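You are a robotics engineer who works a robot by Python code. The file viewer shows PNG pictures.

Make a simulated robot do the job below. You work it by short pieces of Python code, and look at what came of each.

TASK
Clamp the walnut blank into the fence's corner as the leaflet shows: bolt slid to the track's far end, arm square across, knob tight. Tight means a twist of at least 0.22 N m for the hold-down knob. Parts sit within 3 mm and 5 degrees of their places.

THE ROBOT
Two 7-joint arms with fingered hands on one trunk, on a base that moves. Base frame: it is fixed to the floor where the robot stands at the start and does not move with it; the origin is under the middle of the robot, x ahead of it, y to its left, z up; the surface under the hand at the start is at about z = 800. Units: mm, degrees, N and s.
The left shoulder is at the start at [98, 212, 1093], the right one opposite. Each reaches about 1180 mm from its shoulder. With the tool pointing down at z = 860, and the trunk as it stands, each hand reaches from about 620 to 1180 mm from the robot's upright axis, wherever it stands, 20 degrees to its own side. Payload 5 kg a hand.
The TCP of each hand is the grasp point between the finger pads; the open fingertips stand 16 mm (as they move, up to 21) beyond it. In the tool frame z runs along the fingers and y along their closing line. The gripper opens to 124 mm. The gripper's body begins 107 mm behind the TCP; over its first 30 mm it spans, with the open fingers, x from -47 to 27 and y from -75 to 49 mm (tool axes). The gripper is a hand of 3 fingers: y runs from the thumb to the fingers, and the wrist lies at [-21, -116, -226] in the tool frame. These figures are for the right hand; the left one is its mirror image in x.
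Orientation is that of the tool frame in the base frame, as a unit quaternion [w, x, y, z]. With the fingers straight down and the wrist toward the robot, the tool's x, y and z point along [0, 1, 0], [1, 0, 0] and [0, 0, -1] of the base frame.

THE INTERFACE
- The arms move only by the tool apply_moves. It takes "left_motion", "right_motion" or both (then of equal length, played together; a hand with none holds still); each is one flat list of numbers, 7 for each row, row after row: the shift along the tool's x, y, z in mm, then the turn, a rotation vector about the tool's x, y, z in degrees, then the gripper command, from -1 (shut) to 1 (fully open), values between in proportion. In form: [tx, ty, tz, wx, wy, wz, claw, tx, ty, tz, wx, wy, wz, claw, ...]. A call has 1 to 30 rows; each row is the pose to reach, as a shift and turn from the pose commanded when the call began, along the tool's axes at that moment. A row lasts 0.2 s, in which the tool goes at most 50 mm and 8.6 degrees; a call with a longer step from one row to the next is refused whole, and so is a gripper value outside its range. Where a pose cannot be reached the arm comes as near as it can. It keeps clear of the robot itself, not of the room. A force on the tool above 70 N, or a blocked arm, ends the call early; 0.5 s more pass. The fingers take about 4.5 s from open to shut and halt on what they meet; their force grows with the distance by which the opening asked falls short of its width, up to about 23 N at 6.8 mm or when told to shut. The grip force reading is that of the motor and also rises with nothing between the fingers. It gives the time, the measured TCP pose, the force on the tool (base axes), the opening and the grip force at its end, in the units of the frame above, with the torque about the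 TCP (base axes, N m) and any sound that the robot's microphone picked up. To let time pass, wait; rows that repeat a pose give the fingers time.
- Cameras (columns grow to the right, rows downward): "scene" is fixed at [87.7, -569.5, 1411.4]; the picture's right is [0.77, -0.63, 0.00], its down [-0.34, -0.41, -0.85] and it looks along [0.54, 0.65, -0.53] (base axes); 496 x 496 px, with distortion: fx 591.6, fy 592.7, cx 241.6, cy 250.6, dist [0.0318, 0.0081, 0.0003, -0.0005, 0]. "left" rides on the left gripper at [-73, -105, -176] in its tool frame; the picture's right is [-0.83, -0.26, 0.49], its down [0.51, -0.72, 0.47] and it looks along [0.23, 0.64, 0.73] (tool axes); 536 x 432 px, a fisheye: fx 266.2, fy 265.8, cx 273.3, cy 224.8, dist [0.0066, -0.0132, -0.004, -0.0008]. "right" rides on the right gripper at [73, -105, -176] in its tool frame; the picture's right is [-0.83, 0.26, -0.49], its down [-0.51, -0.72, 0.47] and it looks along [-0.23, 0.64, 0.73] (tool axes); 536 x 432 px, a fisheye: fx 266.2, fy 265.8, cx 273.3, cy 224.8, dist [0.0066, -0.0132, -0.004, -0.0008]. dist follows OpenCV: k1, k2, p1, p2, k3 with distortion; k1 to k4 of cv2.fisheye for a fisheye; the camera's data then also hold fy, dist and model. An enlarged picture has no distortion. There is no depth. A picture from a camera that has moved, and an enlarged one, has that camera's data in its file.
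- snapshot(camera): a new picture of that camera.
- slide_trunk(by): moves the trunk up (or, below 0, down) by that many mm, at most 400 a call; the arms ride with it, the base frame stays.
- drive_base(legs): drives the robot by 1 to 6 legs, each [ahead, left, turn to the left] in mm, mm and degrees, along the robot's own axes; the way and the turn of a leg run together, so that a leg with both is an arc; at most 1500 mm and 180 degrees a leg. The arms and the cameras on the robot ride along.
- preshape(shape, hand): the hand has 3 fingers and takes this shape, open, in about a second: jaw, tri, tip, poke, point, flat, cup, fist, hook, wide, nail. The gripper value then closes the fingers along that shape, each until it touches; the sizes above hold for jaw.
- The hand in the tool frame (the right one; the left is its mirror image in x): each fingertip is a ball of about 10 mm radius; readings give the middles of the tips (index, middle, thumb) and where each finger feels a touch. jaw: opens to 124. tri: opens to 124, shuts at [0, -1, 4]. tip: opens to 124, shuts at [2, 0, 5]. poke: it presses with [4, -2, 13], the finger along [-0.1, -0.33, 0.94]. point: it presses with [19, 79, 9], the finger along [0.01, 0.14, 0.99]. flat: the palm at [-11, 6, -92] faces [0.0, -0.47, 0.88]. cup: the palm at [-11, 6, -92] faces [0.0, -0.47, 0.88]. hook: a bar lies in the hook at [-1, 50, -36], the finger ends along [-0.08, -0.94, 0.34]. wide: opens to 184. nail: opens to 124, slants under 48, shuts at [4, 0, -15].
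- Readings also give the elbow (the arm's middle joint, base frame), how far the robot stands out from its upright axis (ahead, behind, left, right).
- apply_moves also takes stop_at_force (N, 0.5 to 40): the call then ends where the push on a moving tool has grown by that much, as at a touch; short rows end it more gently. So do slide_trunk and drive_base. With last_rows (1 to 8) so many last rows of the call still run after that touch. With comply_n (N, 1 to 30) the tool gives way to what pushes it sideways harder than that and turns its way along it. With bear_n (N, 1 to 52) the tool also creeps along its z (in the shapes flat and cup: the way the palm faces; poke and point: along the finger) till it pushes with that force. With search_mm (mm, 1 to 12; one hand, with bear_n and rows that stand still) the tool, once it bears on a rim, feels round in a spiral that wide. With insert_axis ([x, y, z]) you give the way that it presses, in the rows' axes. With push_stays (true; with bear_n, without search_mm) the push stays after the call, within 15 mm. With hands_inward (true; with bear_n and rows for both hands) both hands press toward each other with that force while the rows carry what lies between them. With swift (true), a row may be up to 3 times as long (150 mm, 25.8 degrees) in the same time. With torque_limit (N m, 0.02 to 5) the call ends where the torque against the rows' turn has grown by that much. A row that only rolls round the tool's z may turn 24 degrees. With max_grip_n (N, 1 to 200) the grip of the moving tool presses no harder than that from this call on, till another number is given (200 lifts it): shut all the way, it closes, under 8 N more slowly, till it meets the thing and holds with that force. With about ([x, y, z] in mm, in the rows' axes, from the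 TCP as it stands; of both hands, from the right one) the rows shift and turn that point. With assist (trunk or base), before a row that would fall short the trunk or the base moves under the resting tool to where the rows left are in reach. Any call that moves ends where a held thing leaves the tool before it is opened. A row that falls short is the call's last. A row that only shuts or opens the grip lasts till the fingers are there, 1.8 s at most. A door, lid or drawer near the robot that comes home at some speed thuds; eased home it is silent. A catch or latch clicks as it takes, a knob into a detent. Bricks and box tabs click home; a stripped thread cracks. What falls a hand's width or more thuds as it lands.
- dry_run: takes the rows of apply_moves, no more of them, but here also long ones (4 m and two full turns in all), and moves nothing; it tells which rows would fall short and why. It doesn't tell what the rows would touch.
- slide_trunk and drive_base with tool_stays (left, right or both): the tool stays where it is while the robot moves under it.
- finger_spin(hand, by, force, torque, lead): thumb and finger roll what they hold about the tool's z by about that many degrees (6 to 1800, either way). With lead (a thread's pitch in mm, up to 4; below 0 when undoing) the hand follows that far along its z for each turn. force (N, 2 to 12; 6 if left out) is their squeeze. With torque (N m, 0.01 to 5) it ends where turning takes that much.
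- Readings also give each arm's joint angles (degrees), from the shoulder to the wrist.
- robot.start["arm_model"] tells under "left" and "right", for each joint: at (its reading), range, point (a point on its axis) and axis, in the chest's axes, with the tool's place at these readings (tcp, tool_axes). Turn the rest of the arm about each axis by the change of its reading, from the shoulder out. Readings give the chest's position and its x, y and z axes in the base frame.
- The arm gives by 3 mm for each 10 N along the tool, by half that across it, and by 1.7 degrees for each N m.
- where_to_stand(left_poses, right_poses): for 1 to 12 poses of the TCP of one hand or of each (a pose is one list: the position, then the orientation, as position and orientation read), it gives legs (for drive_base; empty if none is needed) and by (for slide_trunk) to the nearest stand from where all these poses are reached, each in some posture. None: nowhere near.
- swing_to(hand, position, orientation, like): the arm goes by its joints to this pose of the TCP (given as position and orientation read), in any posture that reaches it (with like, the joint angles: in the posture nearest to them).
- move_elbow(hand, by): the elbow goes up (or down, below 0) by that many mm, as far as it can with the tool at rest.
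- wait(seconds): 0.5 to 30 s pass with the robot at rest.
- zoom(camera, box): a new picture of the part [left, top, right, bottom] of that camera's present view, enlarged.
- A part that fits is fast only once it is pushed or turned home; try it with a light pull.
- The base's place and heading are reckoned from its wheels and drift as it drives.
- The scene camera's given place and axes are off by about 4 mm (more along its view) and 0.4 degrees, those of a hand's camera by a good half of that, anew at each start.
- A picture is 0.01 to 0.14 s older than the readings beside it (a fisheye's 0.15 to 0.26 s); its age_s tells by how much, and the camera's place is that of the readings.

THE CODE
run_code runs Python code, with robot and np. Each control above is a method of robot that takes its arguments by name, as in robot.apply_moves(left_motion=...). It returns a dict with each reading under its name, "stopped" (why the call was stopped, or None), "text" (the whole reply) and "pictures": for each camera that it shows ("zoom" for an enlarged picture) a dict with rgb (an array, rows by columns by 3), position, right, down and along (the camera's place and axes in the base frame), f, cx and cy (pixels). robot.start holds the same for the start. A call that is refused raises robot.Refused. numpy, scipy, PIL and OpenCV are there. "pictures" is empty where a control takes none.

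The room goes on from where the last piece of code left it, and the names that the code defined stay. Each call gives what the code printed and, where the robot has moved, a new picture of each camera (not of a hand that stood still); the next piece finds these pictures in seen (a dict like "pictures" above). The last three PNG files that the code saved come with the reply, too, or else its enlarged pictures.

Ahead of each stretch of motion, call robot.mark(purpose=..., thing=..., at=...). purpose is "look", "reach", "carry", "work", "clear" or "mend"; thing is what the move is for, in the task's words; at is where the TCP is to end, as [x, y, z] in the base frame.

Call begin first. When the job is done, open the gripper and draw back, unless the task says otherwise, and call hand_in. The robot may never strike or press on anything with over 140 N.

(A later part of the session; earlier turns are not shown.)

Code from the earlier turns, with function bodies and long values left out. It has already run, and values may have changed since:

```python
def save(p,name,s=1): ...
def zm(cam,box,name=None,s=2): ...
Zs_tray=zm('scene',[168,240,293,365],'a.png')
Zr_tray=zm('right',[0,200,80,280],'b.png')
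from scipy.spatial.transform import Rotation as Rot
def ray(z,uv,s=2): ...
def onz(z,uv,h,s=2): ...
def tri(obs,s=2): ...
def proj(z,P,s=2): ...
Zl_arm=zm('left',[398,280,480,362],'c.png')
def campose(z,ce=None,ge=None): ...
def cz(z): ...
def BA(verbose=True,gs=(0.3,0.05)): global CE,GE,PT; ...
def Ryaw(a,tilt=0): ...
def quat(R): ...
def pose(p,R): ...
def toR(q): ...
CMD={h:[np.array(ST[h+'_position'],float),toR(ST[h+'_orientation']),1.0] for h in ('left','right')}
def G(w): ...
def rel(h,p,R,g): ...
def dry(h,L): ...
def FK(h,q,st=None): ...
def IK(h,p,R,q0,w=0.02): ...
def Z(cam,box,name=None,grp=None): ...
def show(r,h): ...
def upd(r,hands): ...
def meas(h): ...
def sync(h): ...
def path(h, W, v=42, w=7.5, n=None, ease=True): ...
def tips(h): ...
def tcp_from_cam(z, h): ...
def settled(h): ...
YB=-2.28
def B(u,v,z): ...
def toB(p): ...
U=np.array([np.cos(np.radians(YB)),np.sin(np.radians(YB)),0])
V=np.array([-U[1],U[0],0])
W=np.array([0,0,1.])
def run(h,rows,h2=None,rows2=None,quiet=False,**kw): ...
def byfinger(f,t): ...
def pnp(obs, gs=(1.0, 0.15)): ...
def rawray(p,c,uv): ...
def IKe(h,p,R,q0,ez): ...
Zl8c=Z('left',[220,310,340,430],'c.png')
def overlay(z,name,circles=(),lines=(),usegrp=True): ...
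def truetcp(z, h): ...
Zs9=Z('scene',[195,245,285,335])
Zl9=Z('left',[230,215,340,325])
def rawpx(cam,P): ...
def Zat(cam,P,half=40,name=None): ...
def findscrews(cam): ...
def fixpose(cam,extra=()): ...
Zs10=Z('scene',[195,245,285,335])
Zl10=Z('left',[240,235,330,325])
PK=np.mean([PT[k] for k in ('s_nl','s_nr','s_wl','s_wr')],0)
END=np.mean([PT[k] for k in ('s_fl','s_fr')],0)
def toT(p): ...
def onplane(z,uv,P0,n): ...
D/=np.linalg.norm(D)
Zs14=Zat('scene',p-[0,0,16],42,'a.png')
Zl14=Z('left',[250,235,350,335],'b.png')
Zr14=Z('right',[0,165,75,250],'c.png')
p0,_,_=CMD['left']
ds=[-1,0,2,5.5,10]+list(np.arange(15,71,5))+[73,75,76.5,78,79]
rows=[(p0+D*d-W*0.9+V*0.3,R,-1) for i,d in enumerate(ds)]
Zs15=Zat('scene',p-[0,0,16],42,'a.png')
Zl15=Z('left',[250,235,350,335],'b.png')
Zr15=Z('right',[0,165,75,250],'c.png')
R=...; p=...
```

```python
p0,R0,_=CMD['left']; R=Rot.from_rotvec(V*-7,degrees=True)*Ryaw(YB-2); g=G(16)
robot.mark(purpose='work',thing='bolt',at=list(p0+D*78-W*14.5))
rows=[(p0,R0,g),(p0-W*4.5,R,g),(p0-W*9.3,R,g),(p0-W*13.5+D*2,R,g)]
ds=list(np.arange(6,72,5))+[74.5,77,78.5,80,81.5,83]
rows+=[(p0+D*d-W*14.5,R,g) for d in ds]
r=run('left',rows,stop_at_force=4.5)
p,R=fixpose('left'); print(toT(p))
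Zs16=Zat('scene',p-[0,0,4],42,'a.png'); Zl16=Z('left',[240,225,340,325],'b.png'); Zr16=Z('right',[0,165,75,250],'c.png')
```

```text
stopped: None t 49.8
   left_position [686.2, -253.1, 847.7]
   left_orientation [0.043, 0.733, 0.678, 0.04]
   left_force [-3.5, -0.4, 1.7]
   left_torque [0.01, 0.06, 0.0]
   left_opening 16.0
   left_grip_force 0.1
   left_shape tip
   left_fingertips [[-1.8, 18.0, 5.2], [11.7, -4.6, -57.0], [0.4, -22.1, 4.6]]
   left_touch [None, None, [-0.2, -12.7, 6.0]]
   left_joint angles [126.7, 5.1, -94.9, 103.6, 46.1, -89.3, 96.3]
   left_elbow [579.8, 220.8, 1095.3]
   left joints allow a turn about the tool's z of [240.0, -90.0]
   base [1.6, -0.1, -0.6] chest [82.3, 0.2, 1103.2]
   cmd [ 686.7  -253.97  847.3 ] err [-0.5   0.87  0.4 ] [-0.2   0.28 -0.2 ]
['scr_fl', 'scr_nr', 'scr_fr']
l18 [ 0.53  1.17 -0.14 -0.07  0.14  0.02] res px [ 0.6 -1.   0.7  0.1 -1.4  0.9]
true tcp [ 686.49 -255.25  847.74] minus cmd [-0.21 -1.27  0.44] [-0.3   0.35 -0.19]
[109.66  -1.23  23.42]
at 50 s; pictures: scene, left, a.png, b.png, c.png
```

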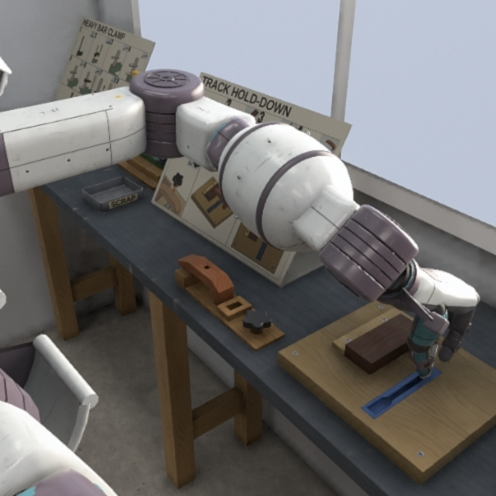

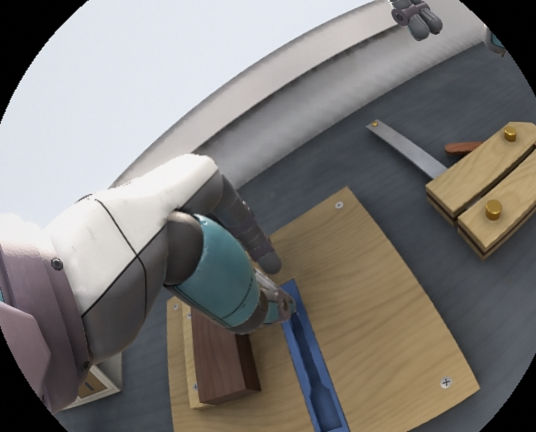

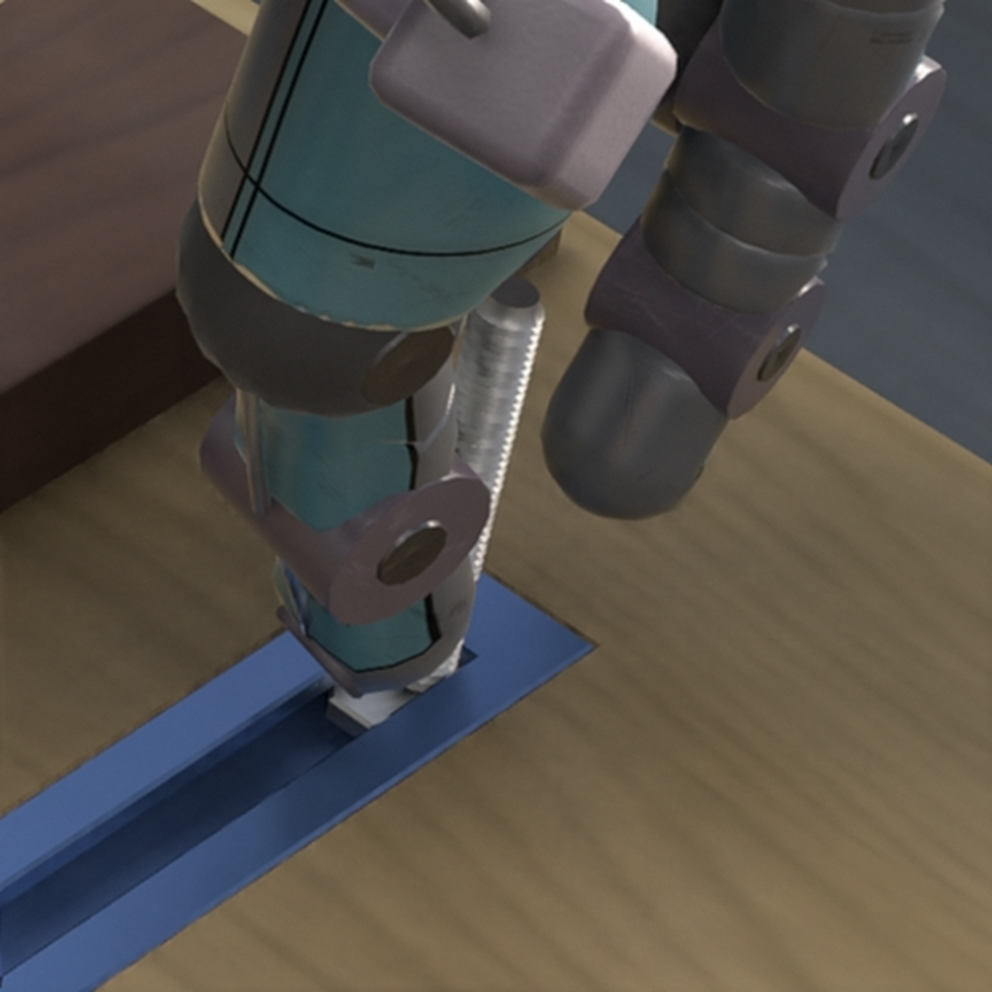

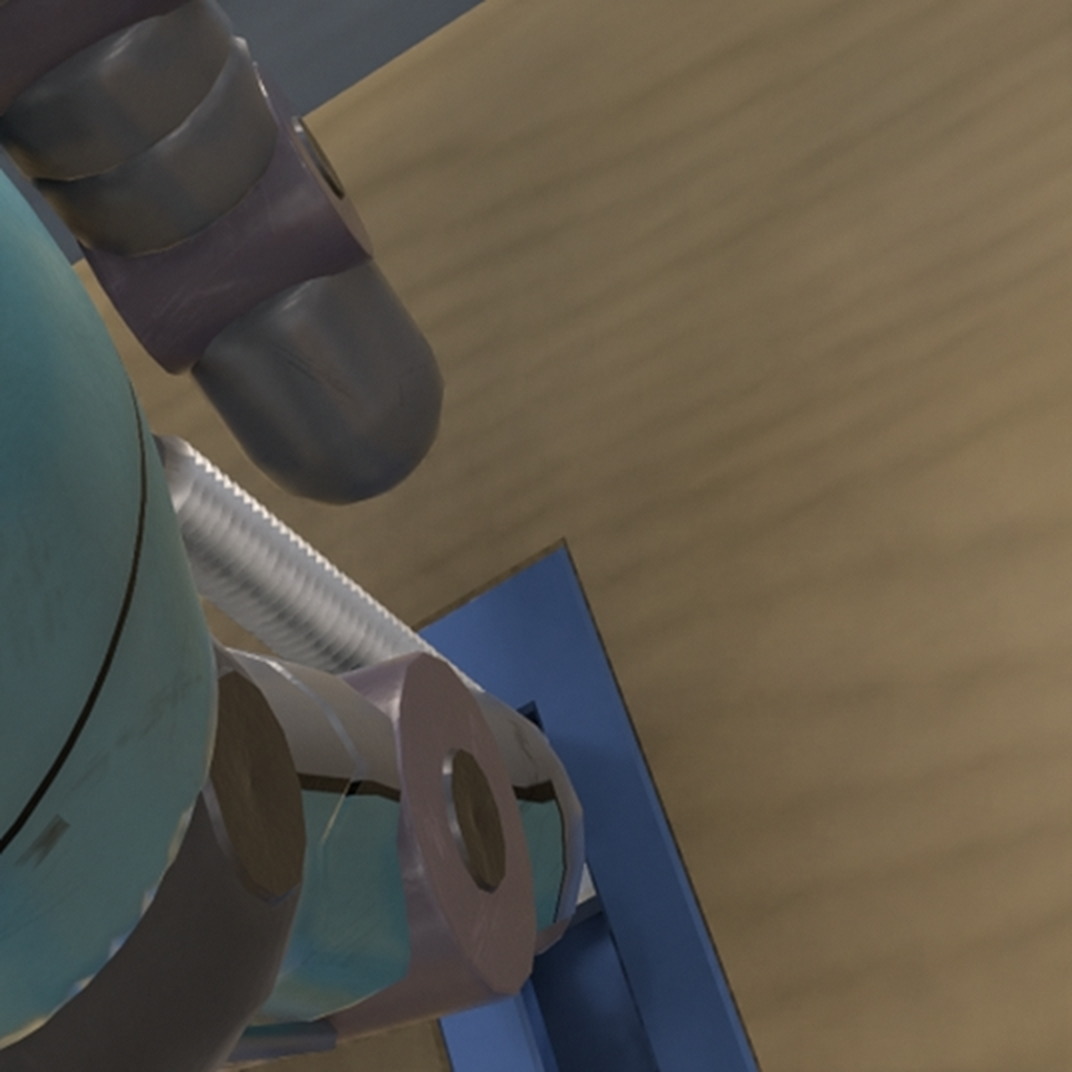

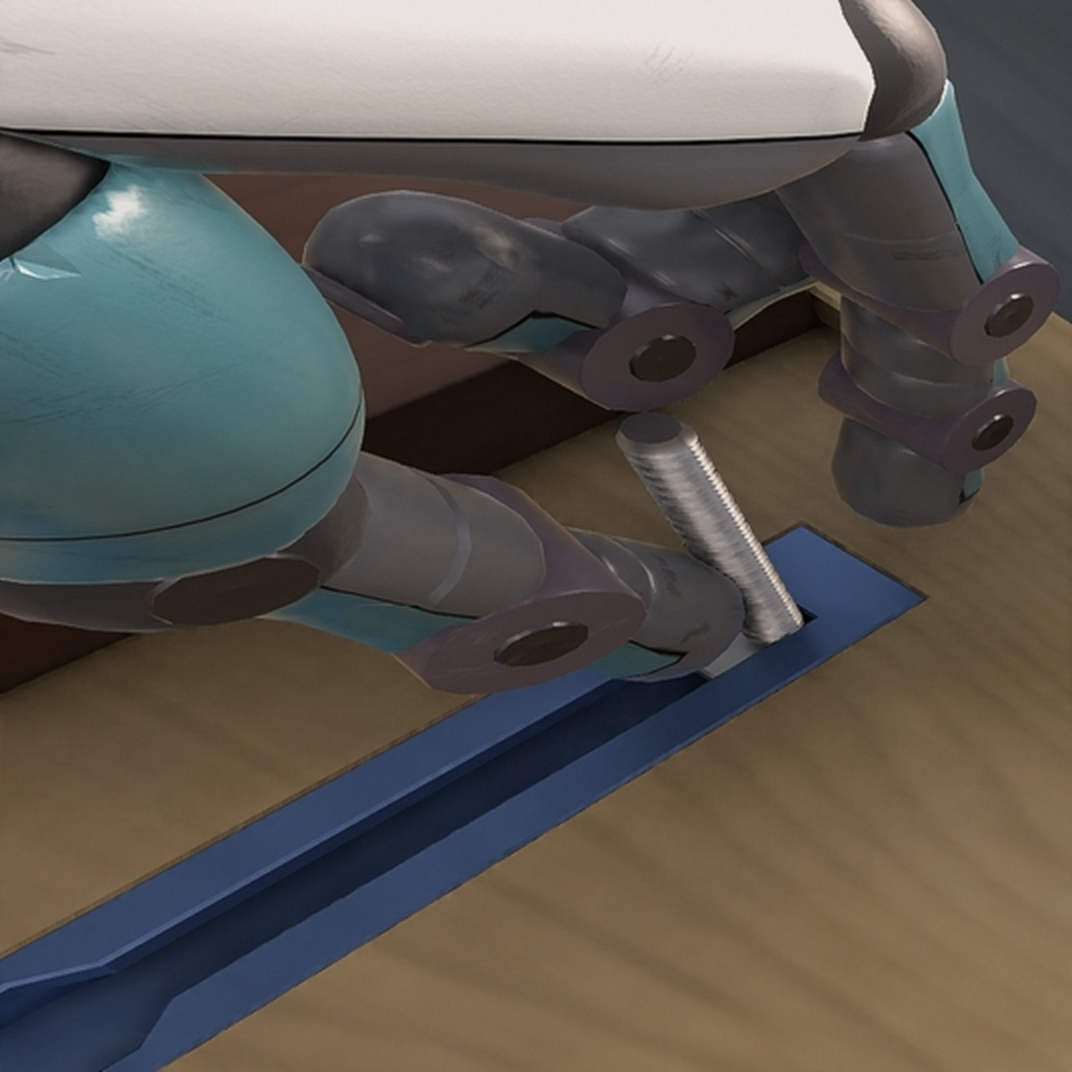

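```python
p0,R0,_=CMD['left']
robot.mark(purpose='clear',thing='bolt',at=list(p0-D*8+W*62))
rows=[(p0-D*3,R0,G(20)),(p0-D*6.5,R0,G(26)),(p0-D*8+W*5,R0,G(32)),(p0-D*8+W*17,R0,G(38)),(p0-D*8+W*34,R0,G(44)),(p0-D*8+W*51,R0,G(50)),(p0-D*8+W*62,R0,G(55))]
r=run('left',rows)
HC=np.mean([PT[k] for k in ('h_nl','h_fl','h_fr','h_nr')],0); print('hole',HC)
def toA(p): d=np.asarray(p)-HC; return np.array([d@U,d@V,d[2]])
for nm,o in {'toe near top':[(Zs_tray,(81,161)),(Zl8c,(320,1009)),(Zl_arm,(146,672))],'toe far top':[(Zs_tray,(193,114)),(Zl8c,(173,848)),(Zl_arm,(54,507))],
  'toe near bottom':[(Zs_tray,(81,191)),(Zl8c,(361,997))],
  'heel near top':[(Zs_tray,(402,419)),(Zl8c,(692,96)),(Zl_arm,(860,434))],'heel far top':[(Zl_arm,(719,264)),(Zr_tray,(275,331))],
  'top near L':[(Zs_tray,(170,180)),(Zl8c,(400,692))],'top near R':[(Zs_tray,(346,321)),(Zl8c,(604,212))],
  'under near R':[(Zs_tray,(332,378)),(Zl8c,(642,265))],'heel bottom in':[(Zs_tray,(363,503)),(Zl8c,(731,226))],'toe under':[(Zs_tray,(133,219)),(Zl8c,(416,822))]}.items():
    P,e=tri([(cz(z),uv) for z,uv in o]); print(nm,toA(P),e)
Zs17=Zat('scene',END+[-4,0,28],34,'a.png'); Zr17=Z('right',[0,165,75,250],'b.png'); Zl17=Z('left',[250,250,350,350],'c.png')
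```

```text
stopped: None t 51.7
   left_position [679.2, -252.3, 909.6]
   left_orientation [0.043, 0.732, 0.678, 0.041]
   left_force [-0.5, 0.2, 0.6]
   left_torque [0.0, -0.01, 0.0]
   left_opening 51.1
   left_grip_force 0.1
   left_shape tip
   left_fingertips [[0.4, 35.6, 4.3], [11.7, -4.6, -57.0], [0.3, -36.8, 3.1]]
   left_joint angles [130.6, 5.4, -91.2, 105.0, 50.7, -92.1, 95.0]
   left_elbow [576.3, 219.5, 1133.1]
   left joints allow a turn about the tool's z of [240.0, -90.0]
   base [1.6, -0.1, -0.6] chest [80.7, -0.3, 1104.3]
   cmd [ 678.71 -253.64  909.3 ] err [0.49 1.34 0.3 ] [-0.13  0.19 -0.11]
hole [575.24 123.25 852.71]
toe near top [-14.97  69.8  -15.19] [0.15 0.18 0.09]
toe far top [ 15.35  70.03 -14.46] [0.04 0.34 0.3 ]
toe near bottom [-16.11  69.01 -22.58] [0.26 0.26]
heel near top [-15.33 -55.62 -14.45] [0.08 0.46 0.39]
heel far top [ 15.4  -55.96 -14.12] [0.15 0.15]
top near L [-16.84  28.03   2.02] [0.31 0.31]
top near R [-15.71 -36.32  -0.42] [0.1 0.1]
under near R [-16.12 -30.81 -17.87] [0.16 0.16]
heel bottom in [-15.45 -40.   -45.43] [0.13 0.13]
toe under [-16.02  46.74 -18.42] [0.08 0.08]
at 52 s; pictures: scene, left, a.png, b.png, c.png
```

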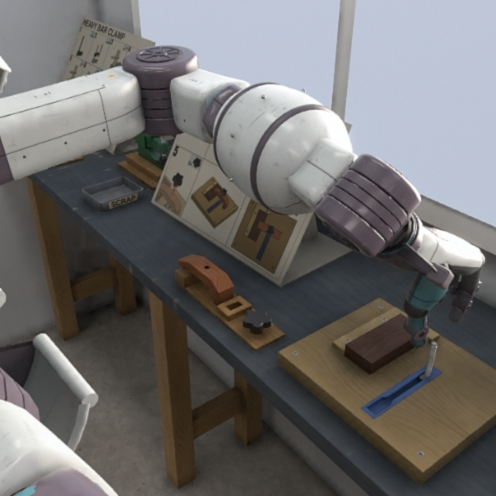

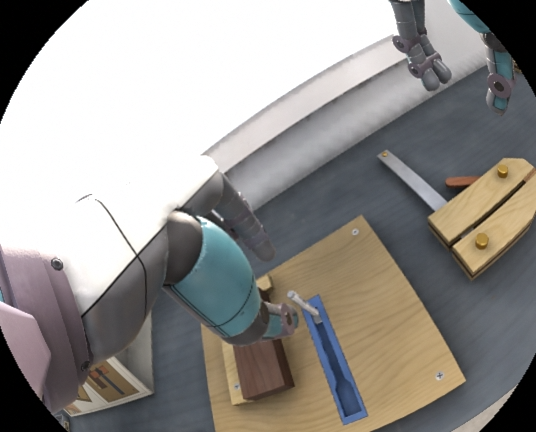

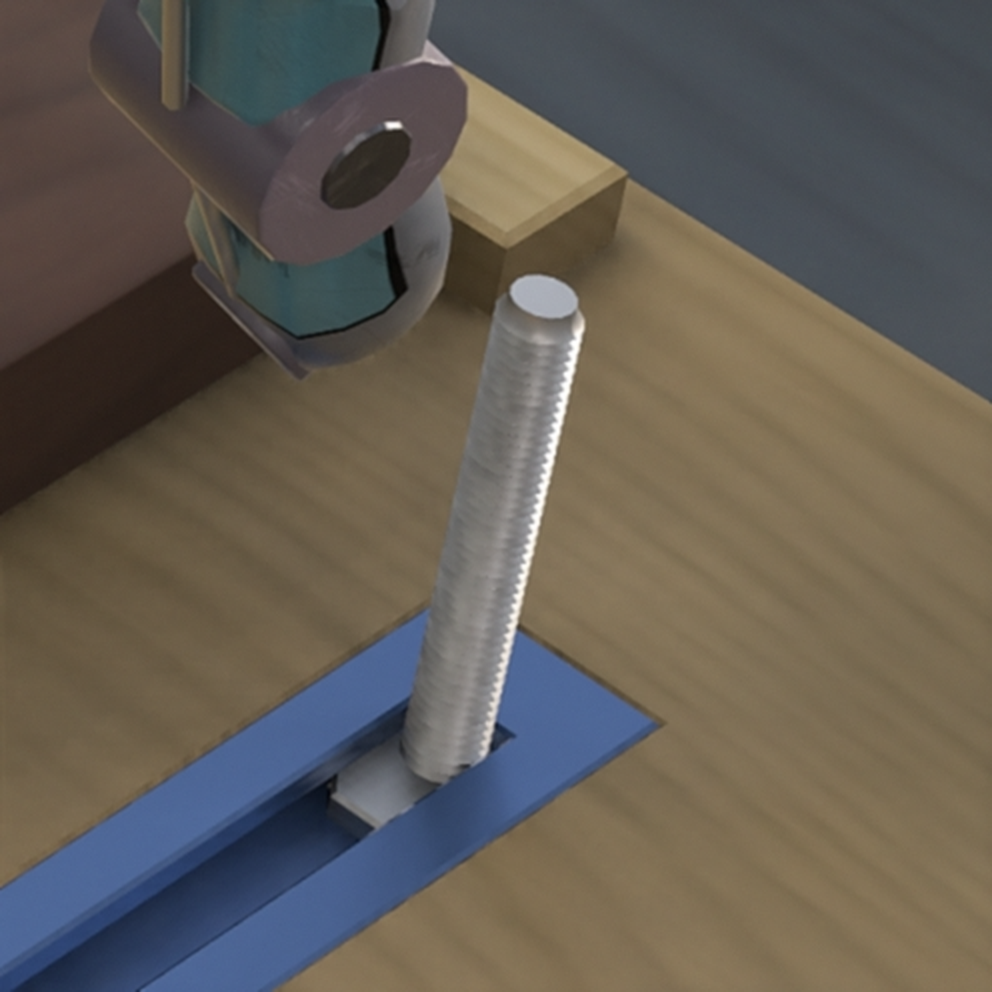

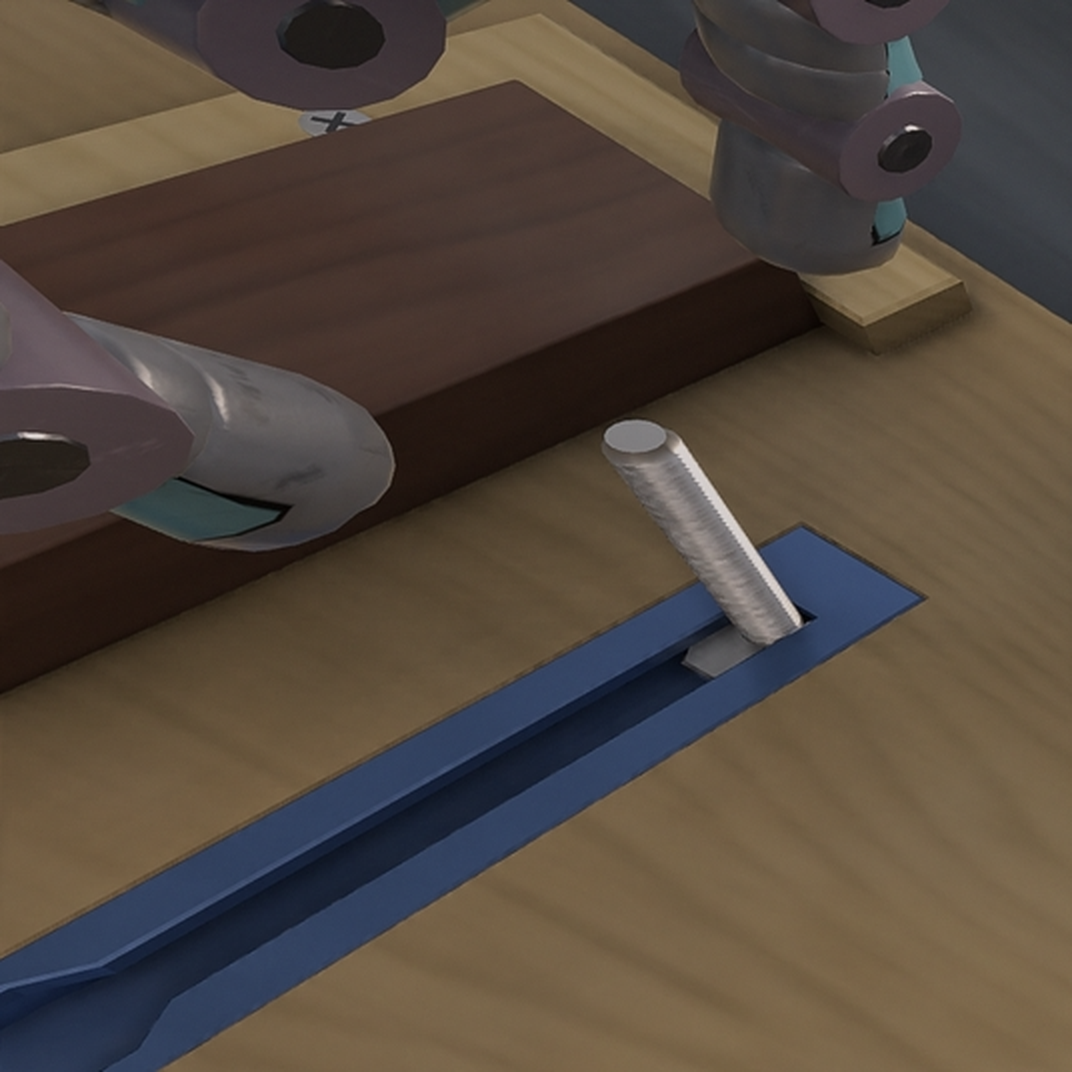

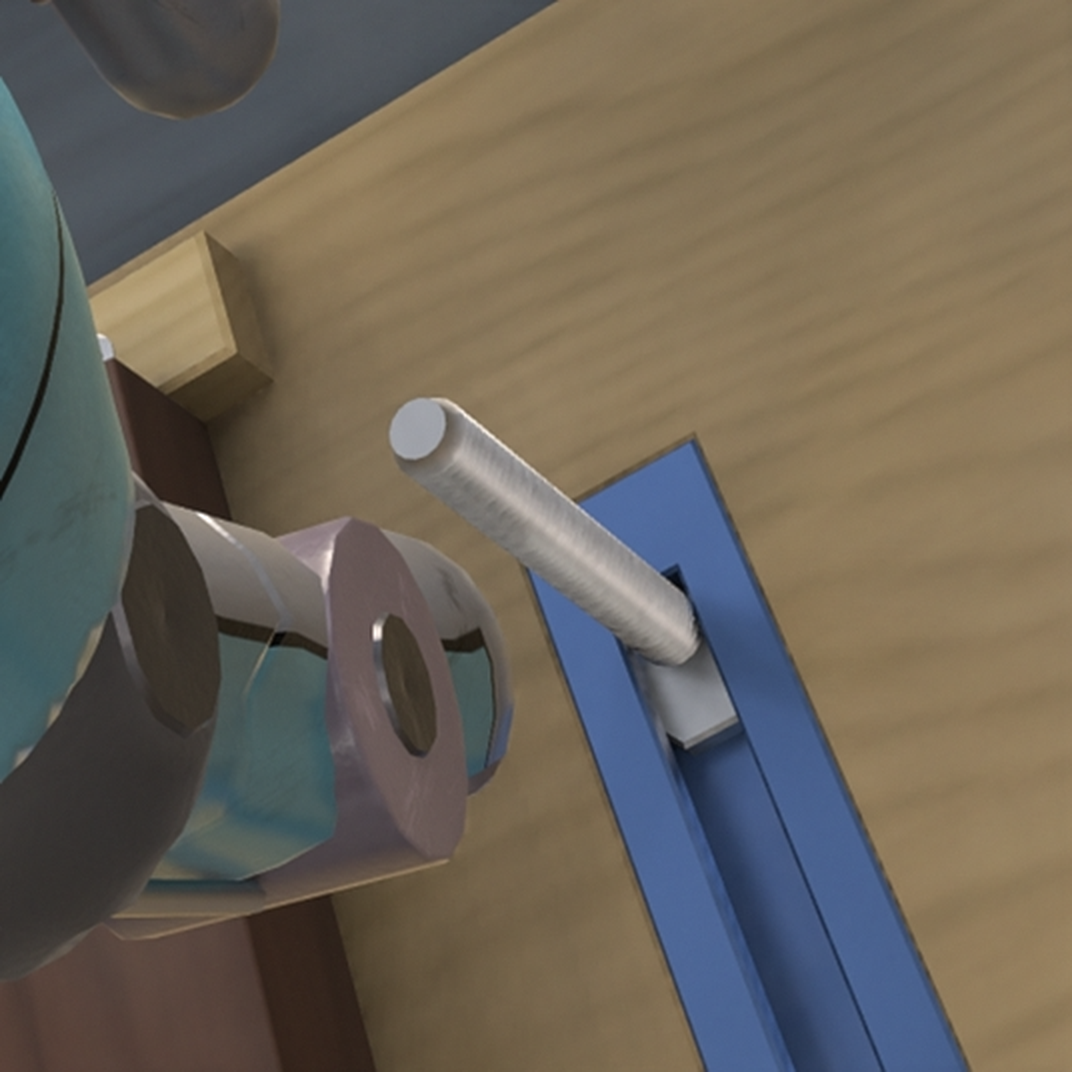

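```python
def rfix(z,pts): pnp([(z,uv,PT[k]) for k,uv in pts.items()]+[(zz,uv,PT[k]) for k,zz,uv in findscrews(z['cam'])],gs=(0.9,0.15))
rfix(Zr17,dict(f2=(335,123),t_fl=(801,523),t_fr=(926,598),s_fr=(817,617)))
rfix(Zl17,dict(t_fr=(694,435),s_fr=(679,564)))
BT,e=tri([(cz(Zs17),(544,297)),(cz(Zr17),(635,436)),(cz(Zl17),(418,429))]); print('bolt top',BT,toT(BT),e)
P,e=tri([(cz(Zs17),(335,790)),(cz(Zr17),(684,662)),(cz(Zl17),(686,743))]); print('head near_l',toT(P),e)
robot.mark(purpose='reach',thing='hold-down arm',at=[HC[0],HC[1],848])
r=robot.preshape(shape='tri',hand='left'); upd(r,['left']); print(r['left_fingertips'],r['left_opening'])
CMD['left'][2]=G(50); R=Ryaw(YB)
rows=path('left',[((620,-100,925),Ryaw(YB,-3),G(50)),((578,90,910),R,G(50)),((HC[0],HC[1]-0.5,872),R,G(50)),((HC[0],HC[1]-0.5,848),R,G(50))],v=30)
rows+=[rows[-1]]
d=robot.dry_run(left_motion=sum([rel('left',*x) for x in rows],[])); print(len(rows),d['text'])
if 'short' not in d['text']:
    r=run('left',rows)
    p,R=fixpose('left'); print('hole in tool',R.inv().apply(HC-p))
    Zs18=Zat('scene',HC,50,'a.png'); Zl18=Z('left',[200,200,370,370],'b.png')
```

```text
r19 [-0.41 -0.13 -0.52  0.02  0.06 -0.04] res px [ 0.8 -1.8  1.9  2.2  0.8  1.  -1.5  2.1 -0.5  1.1 -0.7 -1.6]
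l19 [ 0.91  0.56 -0.04  0.04  0.21 -0.1 ] res px [ 2.4  2.1  1.6  4.   0.6 -0.  -2.5 -1.8 -0.7 -1.9]
bolt top [ 677.99 -253.79  878.48] [101.11  -0.11  54.16] [0.22 0.12 0.22]
head near_l [89.39  3.03 -3.78] [0.18 0.17 0.09]
[[-12.7, 70.4, 3.7], [12.4, 67.6, 5.1], [-1.1, -70.8, 3.0]] 115.2
18 every row is in reach
left fingertips at the last pose, as now bent (base frame): [[646.0, 109.0, 844.0], [644.0, 133.0, 843.0], [504.0, 125.0, 846.0]]
stopped: None t 56.8
   left_position [574.8, 124.4, 848.5]
   left_orientation [-0.001, 0.721, 0.693, 0.001]
   left_force [0.0, -0.6, 0.4]
   left_torque [0.03, 0.0, -0.03]
   left_opening 49.4
   left_grip_force 0.2
   left_shape tri
   left_fingertips [[-12.2, 35.5, 5.6], [12.2, 34.0, 5.0], [0.1, -36.4, 3.8]]
   left_joint angles [124.1, 55.9, -91.3, 142.1, 50.4, -85.9, 85.5]
   left_elbow [394.5, 591.1, 1084.8]
   left joints allow a turn about the tool's z of [250.0, -80.0]
   base [1.6, -0.1, -0.6] chest [80.6, -0.4, 1104.3]
   cmd [575.24 122.75 848.  ] err [-0.44  1.65  0.5 ] [ 0.16 -0.    0.01]
['scr_nl', 'scr_fl', 'f1', 'f2']
l21 [ 0.47  0.77  0.41  0.03 -0.01  0.11] res px [ 0.4  0.5  0.7 -0.9 -0.8 -0.2 -0.3  0.7]
true tcp [574.58 123.92 849.67] minus cmd [-0.67  1.16  1.67] [ 0.39 -0.   -0.1 ]
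hole in tool [-0.61  0.69 -3.04]
at 57 s; pictures: scene, left, t.png, a.png, b.png
```

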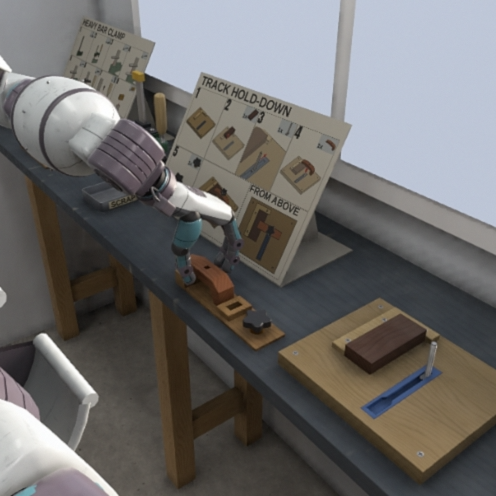

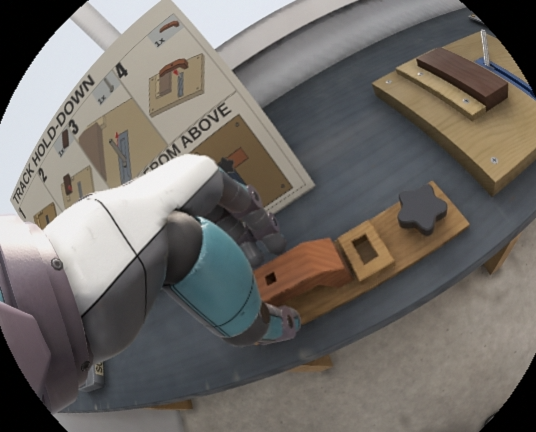

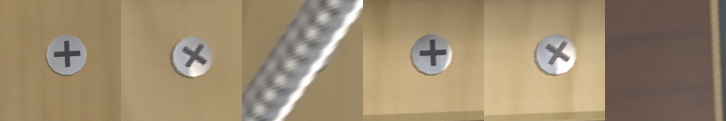

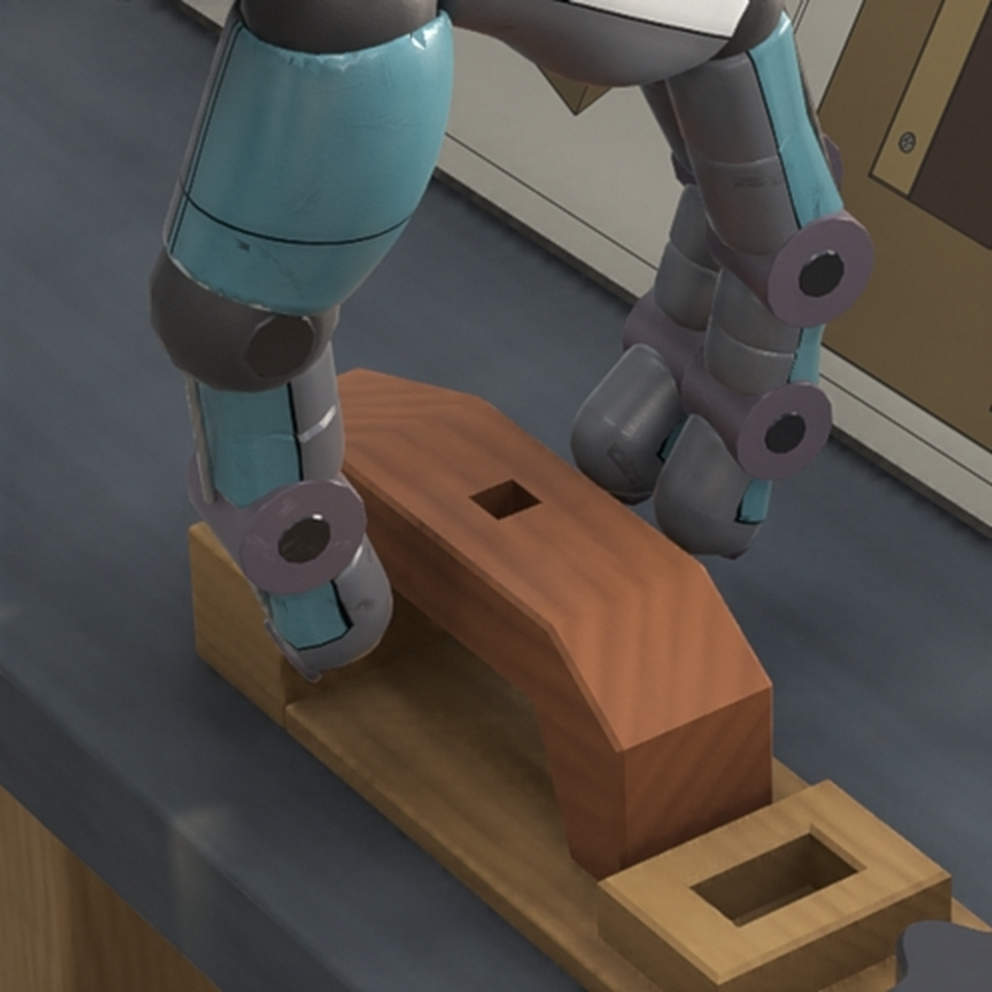

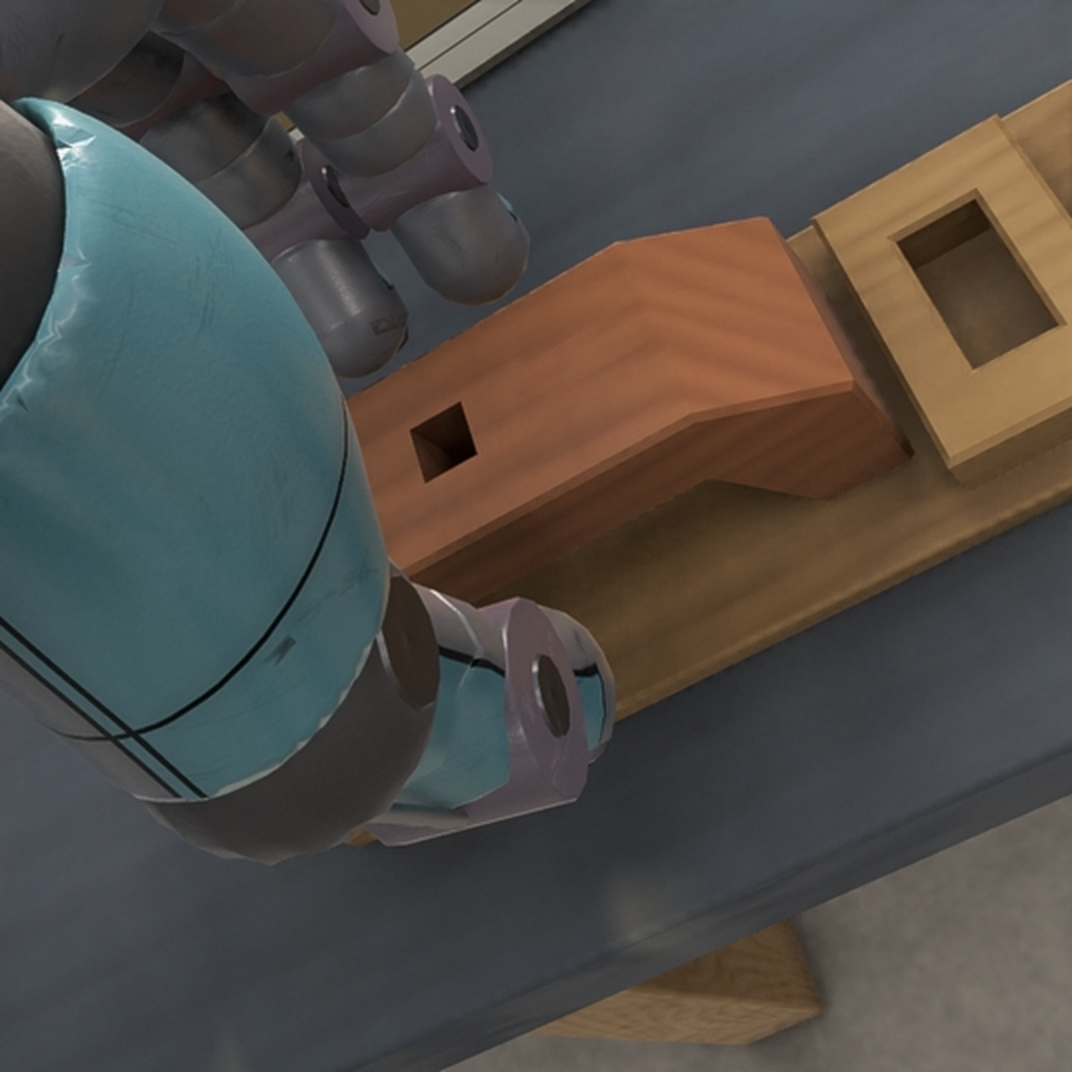

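```python
p0,R,_=CMD['left']; p=p0+U*1.2-W*1.0
robot.mark(purpose='reach',thing='hold-down arm',at=list(p))
r=run('left',[(p,R,G(45)),(p,R,-1),(p,R,-1)],max_grip_n=7)
pA,RA=fixpose('left')
Zs19=Zat('scene',HC,50); Zl19=Z('left',[200,200,370,370])
hl=[PT[k] for k in ('h_nl','h_fl','h_fr','h_nr','h_nl')]
overlay(Zs19,'a.png',[],[hl]);overlay(Zl19,'b.png',[],[hl])
Zl19k=Z('left',[385,172,460,247],'c.png')
```

```text
stopped: None t 58.6
   left_position [577.4, 124.9, 847.0]
   left_orientation [-0.001, 0.721, 0.693, 0.001]
   left_force [0.6, -0.4, 0.4]
   left_mean force [0.12, -0.03, -0.2]
   left_torque [0.05, -0.01, 0.0]
   left_opening 28.2
   left_grip_force 7.3
   left_shape tri
   left_fingertips [[-12.1, 25.0, 5.0], [12.4, 23.3, 4.9], [0.7, -24.8, 3.6]]
   left_touch [[-12.4, 15.6, 4.4], [11.9, 15.3, 4.9], [-0.2, -15.9, 3.8]]
   left_joint angles [124.0, 55.7, -91.3, 141.8, 50.2, -85.8, 85.4]
   left_elbow [399.6, 587.0, 1082.9]
   right_mean force [0.77, 0.09, -0.09]
   left joints allow a turn about the tool's z of [250.0, -80.0]
   base [1.6, -0.1, -0.6] chest [80.6, -0.3, 1104.3]
   cmd [576.44 122.71 847.  ] err [0.96 2.19 0.  ] [ 0.16 -0.    0.01]
['scr_nl', 'scr_fl', 'f1', 'f2']
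l22 [ 0.24 -0.36  0.78  0.05  0.05 -0.02] res px [ 0.5  0.7  1.8 -0.1 -1.2 -0.5 -1.4 -0.3]
true tcp [576.78 123.36 847.94] minus cmd [0.34 0.65 0.94] [ 0.36 -0.02 -0.06]
at 59 s; pictures: scene, left, a.png, b.png, c.png
```

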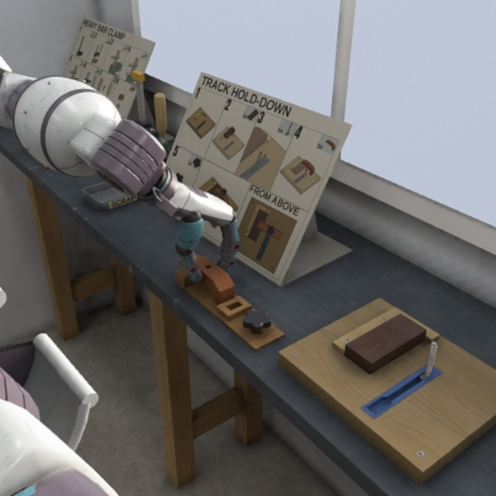

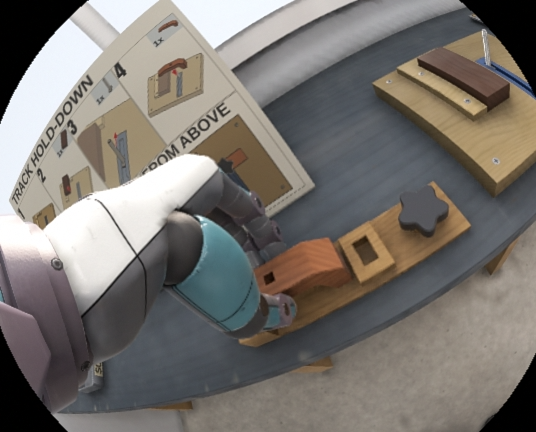

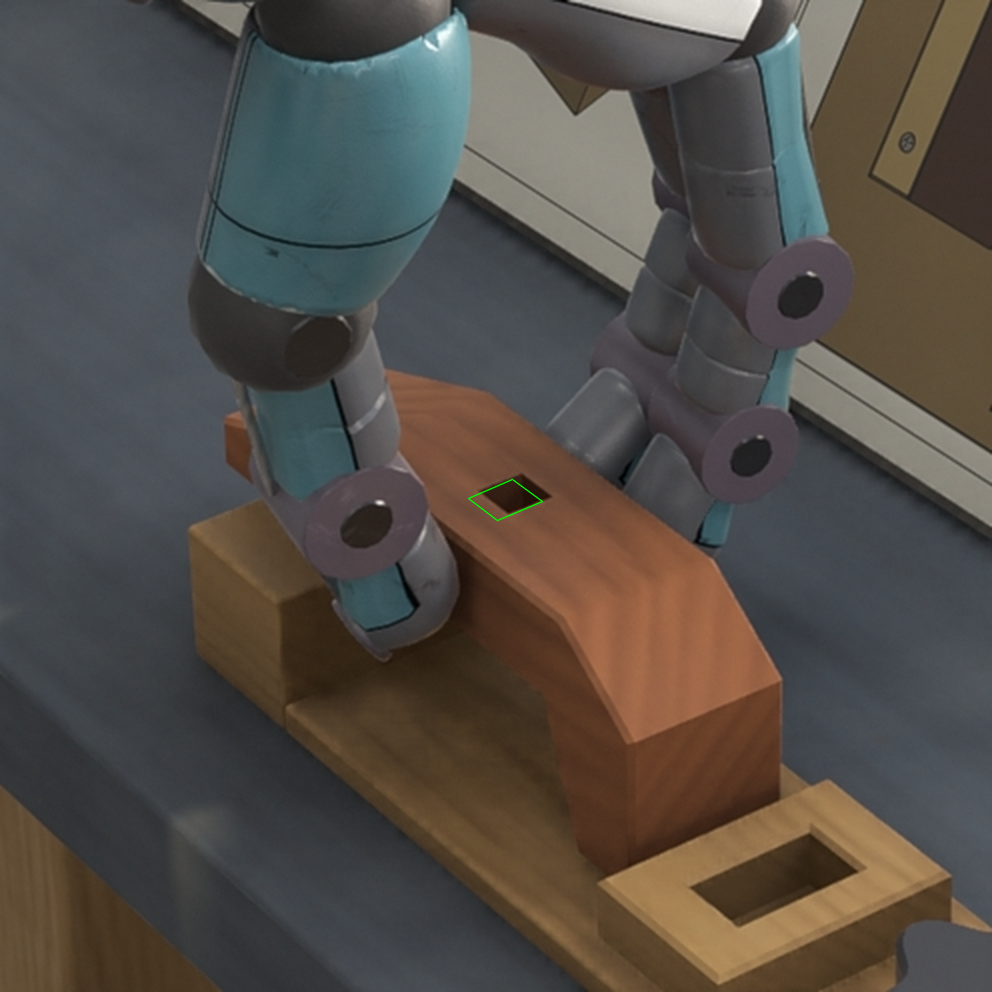

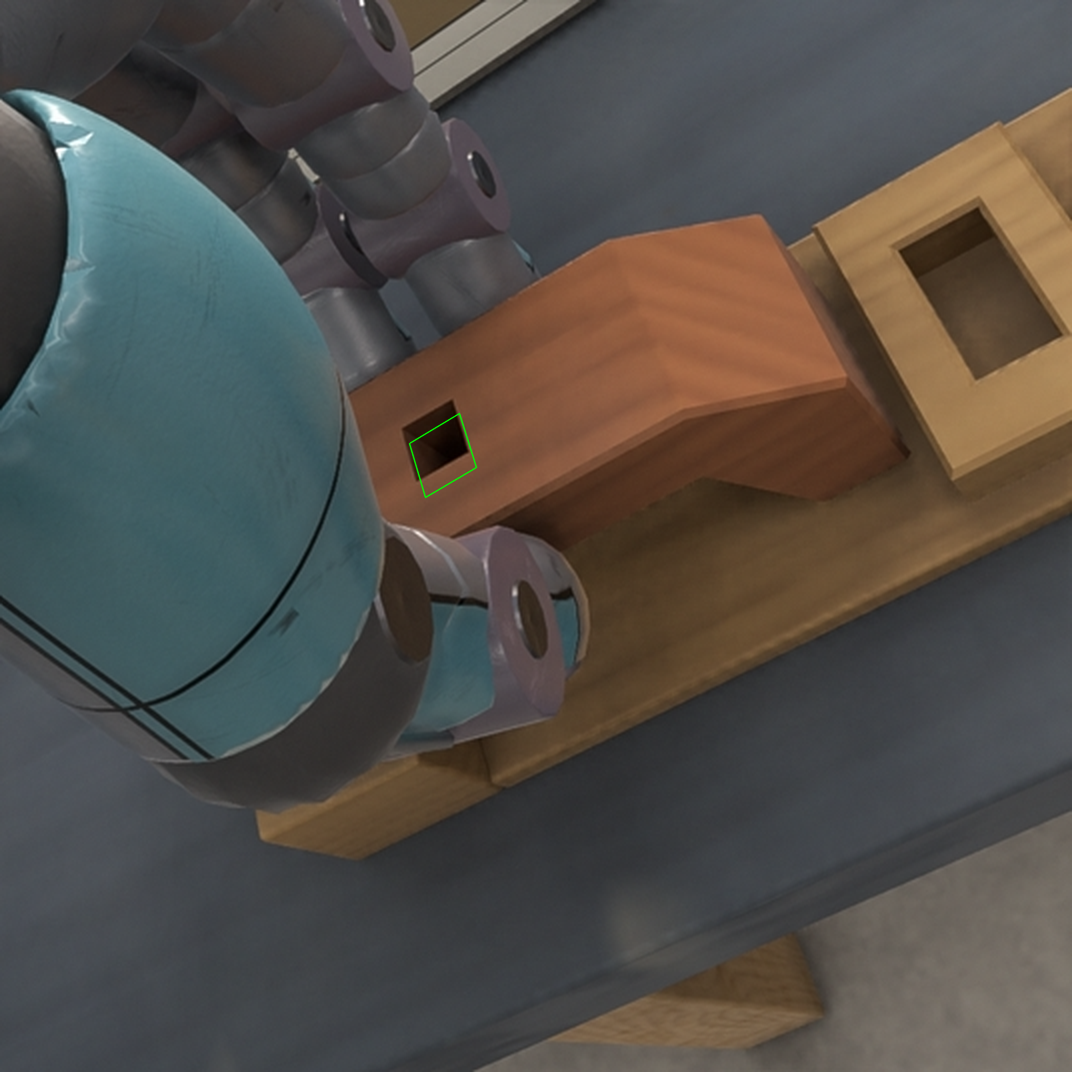

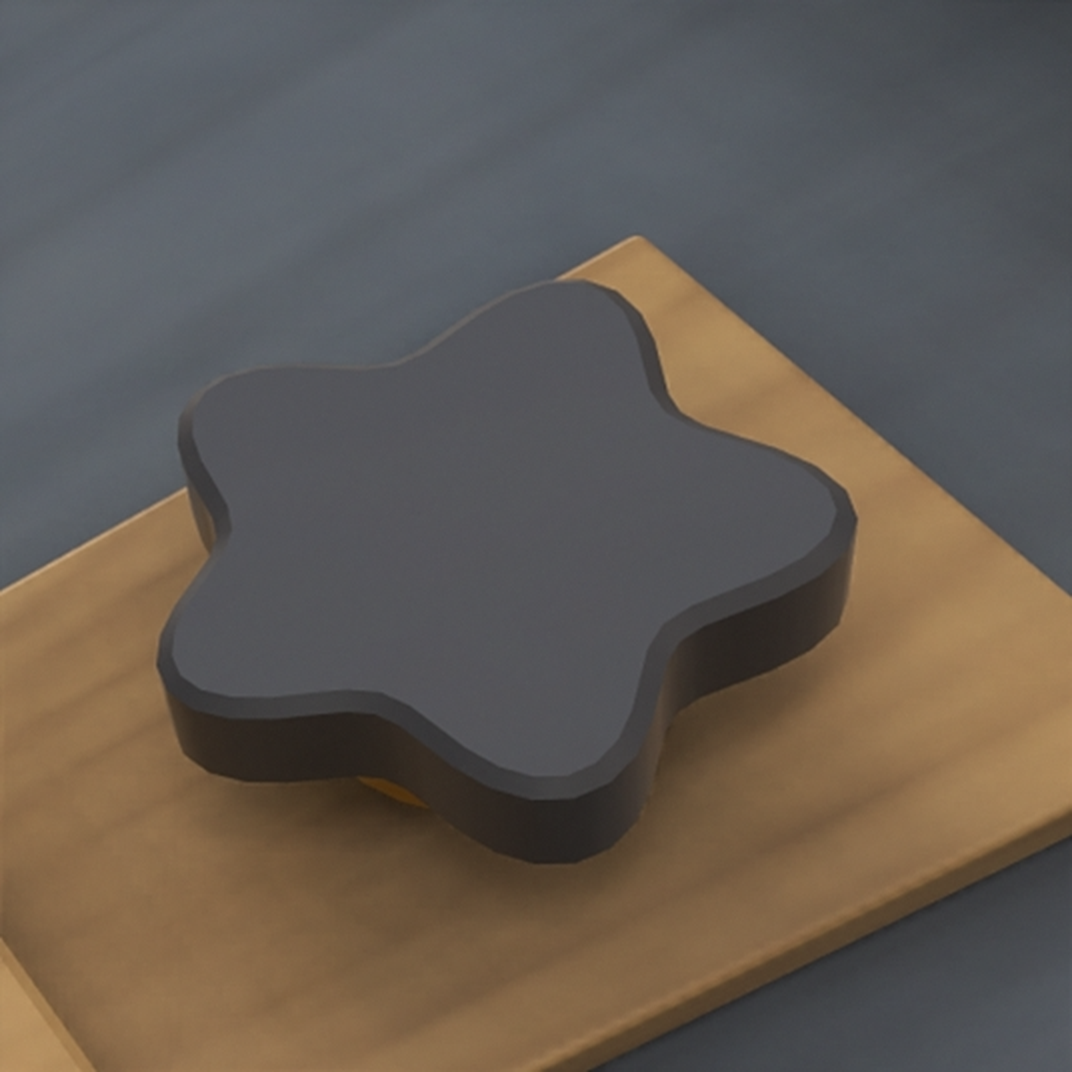

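```python
hc=np.mean([onz(cz(Zl19),uv,HC[2]) for uv in [(402,428),(453,400),(469,452),(418,481)]],0); HT=RA.inv().apply(hc-pA); print('hole',hc,'in tool',HT)
p0,R,_=CMD['left']
tg=np.array([BT[0],BT[1],0])-R.apply([HT[0],HT[1],0])+[0,-0.2,895.5]
robot.mark(purpose='carry',thing='hold-down arm',at=[tg[0],tg[1],866])
r1=[(p0+W*d,R,-1) for d in (4,12,24)]
sv=CMD['left'];CMD['left']=list(r1[-1]); r2=path('left',[((582,90,908),R,-1),((625,-150,932),R,-1),((666,-247,916),R,-1),(tg,R,-1)],v=32);CMD['left']=sv
rows=r1+r2+[r2[-1]]
d=robot.dry_run(left_motion=sum([rel('left',*x) for x in rows],[])); print(len(rows),d['text'])
if 'short' not in d['text']:
    r=run('left',rows,max_grip_n=10)
    p,R=fixpose('left')
    Zs20=Zat('scene',BT+[0,-10,5],50,'a.png'); Zl20=Z('left',[200,200,370,370],'b.png'); Zr20=Z('right',[0,150,90,260],'c.png')
```

```text
hole [577.95 123.48 852.71] in tool [ 0.19  1.16 -4.77]
20 every row is in reach
left fingertips at the last pose, as now bent (base frame): [[700.0, -266.0, 890.0], [701.0, -242.0, 890.0], [652.0, -252.0, 891.0]]
stopped: None t 62.8
   left_position [678.0, -253.7, 894.6]
   left_orientation [0.0, 0.721, 0.693, 0.001]
   left_force [0.5, 0.7, -0.7]
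   left_torque [0.0, -0.01, -0.01]
   left_opening 28.7
   left_grip_force 9.9
   left_shape tri
   left_fingertips [[-11.9, 23.2, 5.0], [10.9, 23.8, 3.1], [0.4, -23.9, 2.5]]
   left_touch [[-12.2, 15.4, 4.6], [12.2, 15.8, 3.4], [-0.5, -16.3, 3.7]]
   left_joint angles [129.7, 4.7, -90.5, 101.1, 56.8, -91.8, 93.7]
   left_elbow [576.0, 215.4, 1127.2]
   left joints allow a turn about the tool's z of [240.0, -100.0]
   base [1.6, -0.1, -0.6] chest [81.2, -0.3, 1104.7]
   cmd [ 676.82 -254.13  895.5 ] err [ 1.18  0.43 -0.9 ] [ 0.08 -0.08  0.01]
['scr_nr', 'scr_fr', 'f1']
l23 [-0.73 -0.91 -1.08 -0.06 -0.05 -0.01] res px [ 1.3  0.2 -1.5  0.9 -0.2 -1.1]
true tcp [ 677.15 -253.94  897.6 ] minus cmd [0.33 0.2  2.1 ] [ 0.31 -0.09  0.03]
at 63 s; pictures: scene, left, a.png, b.png, c.png
```

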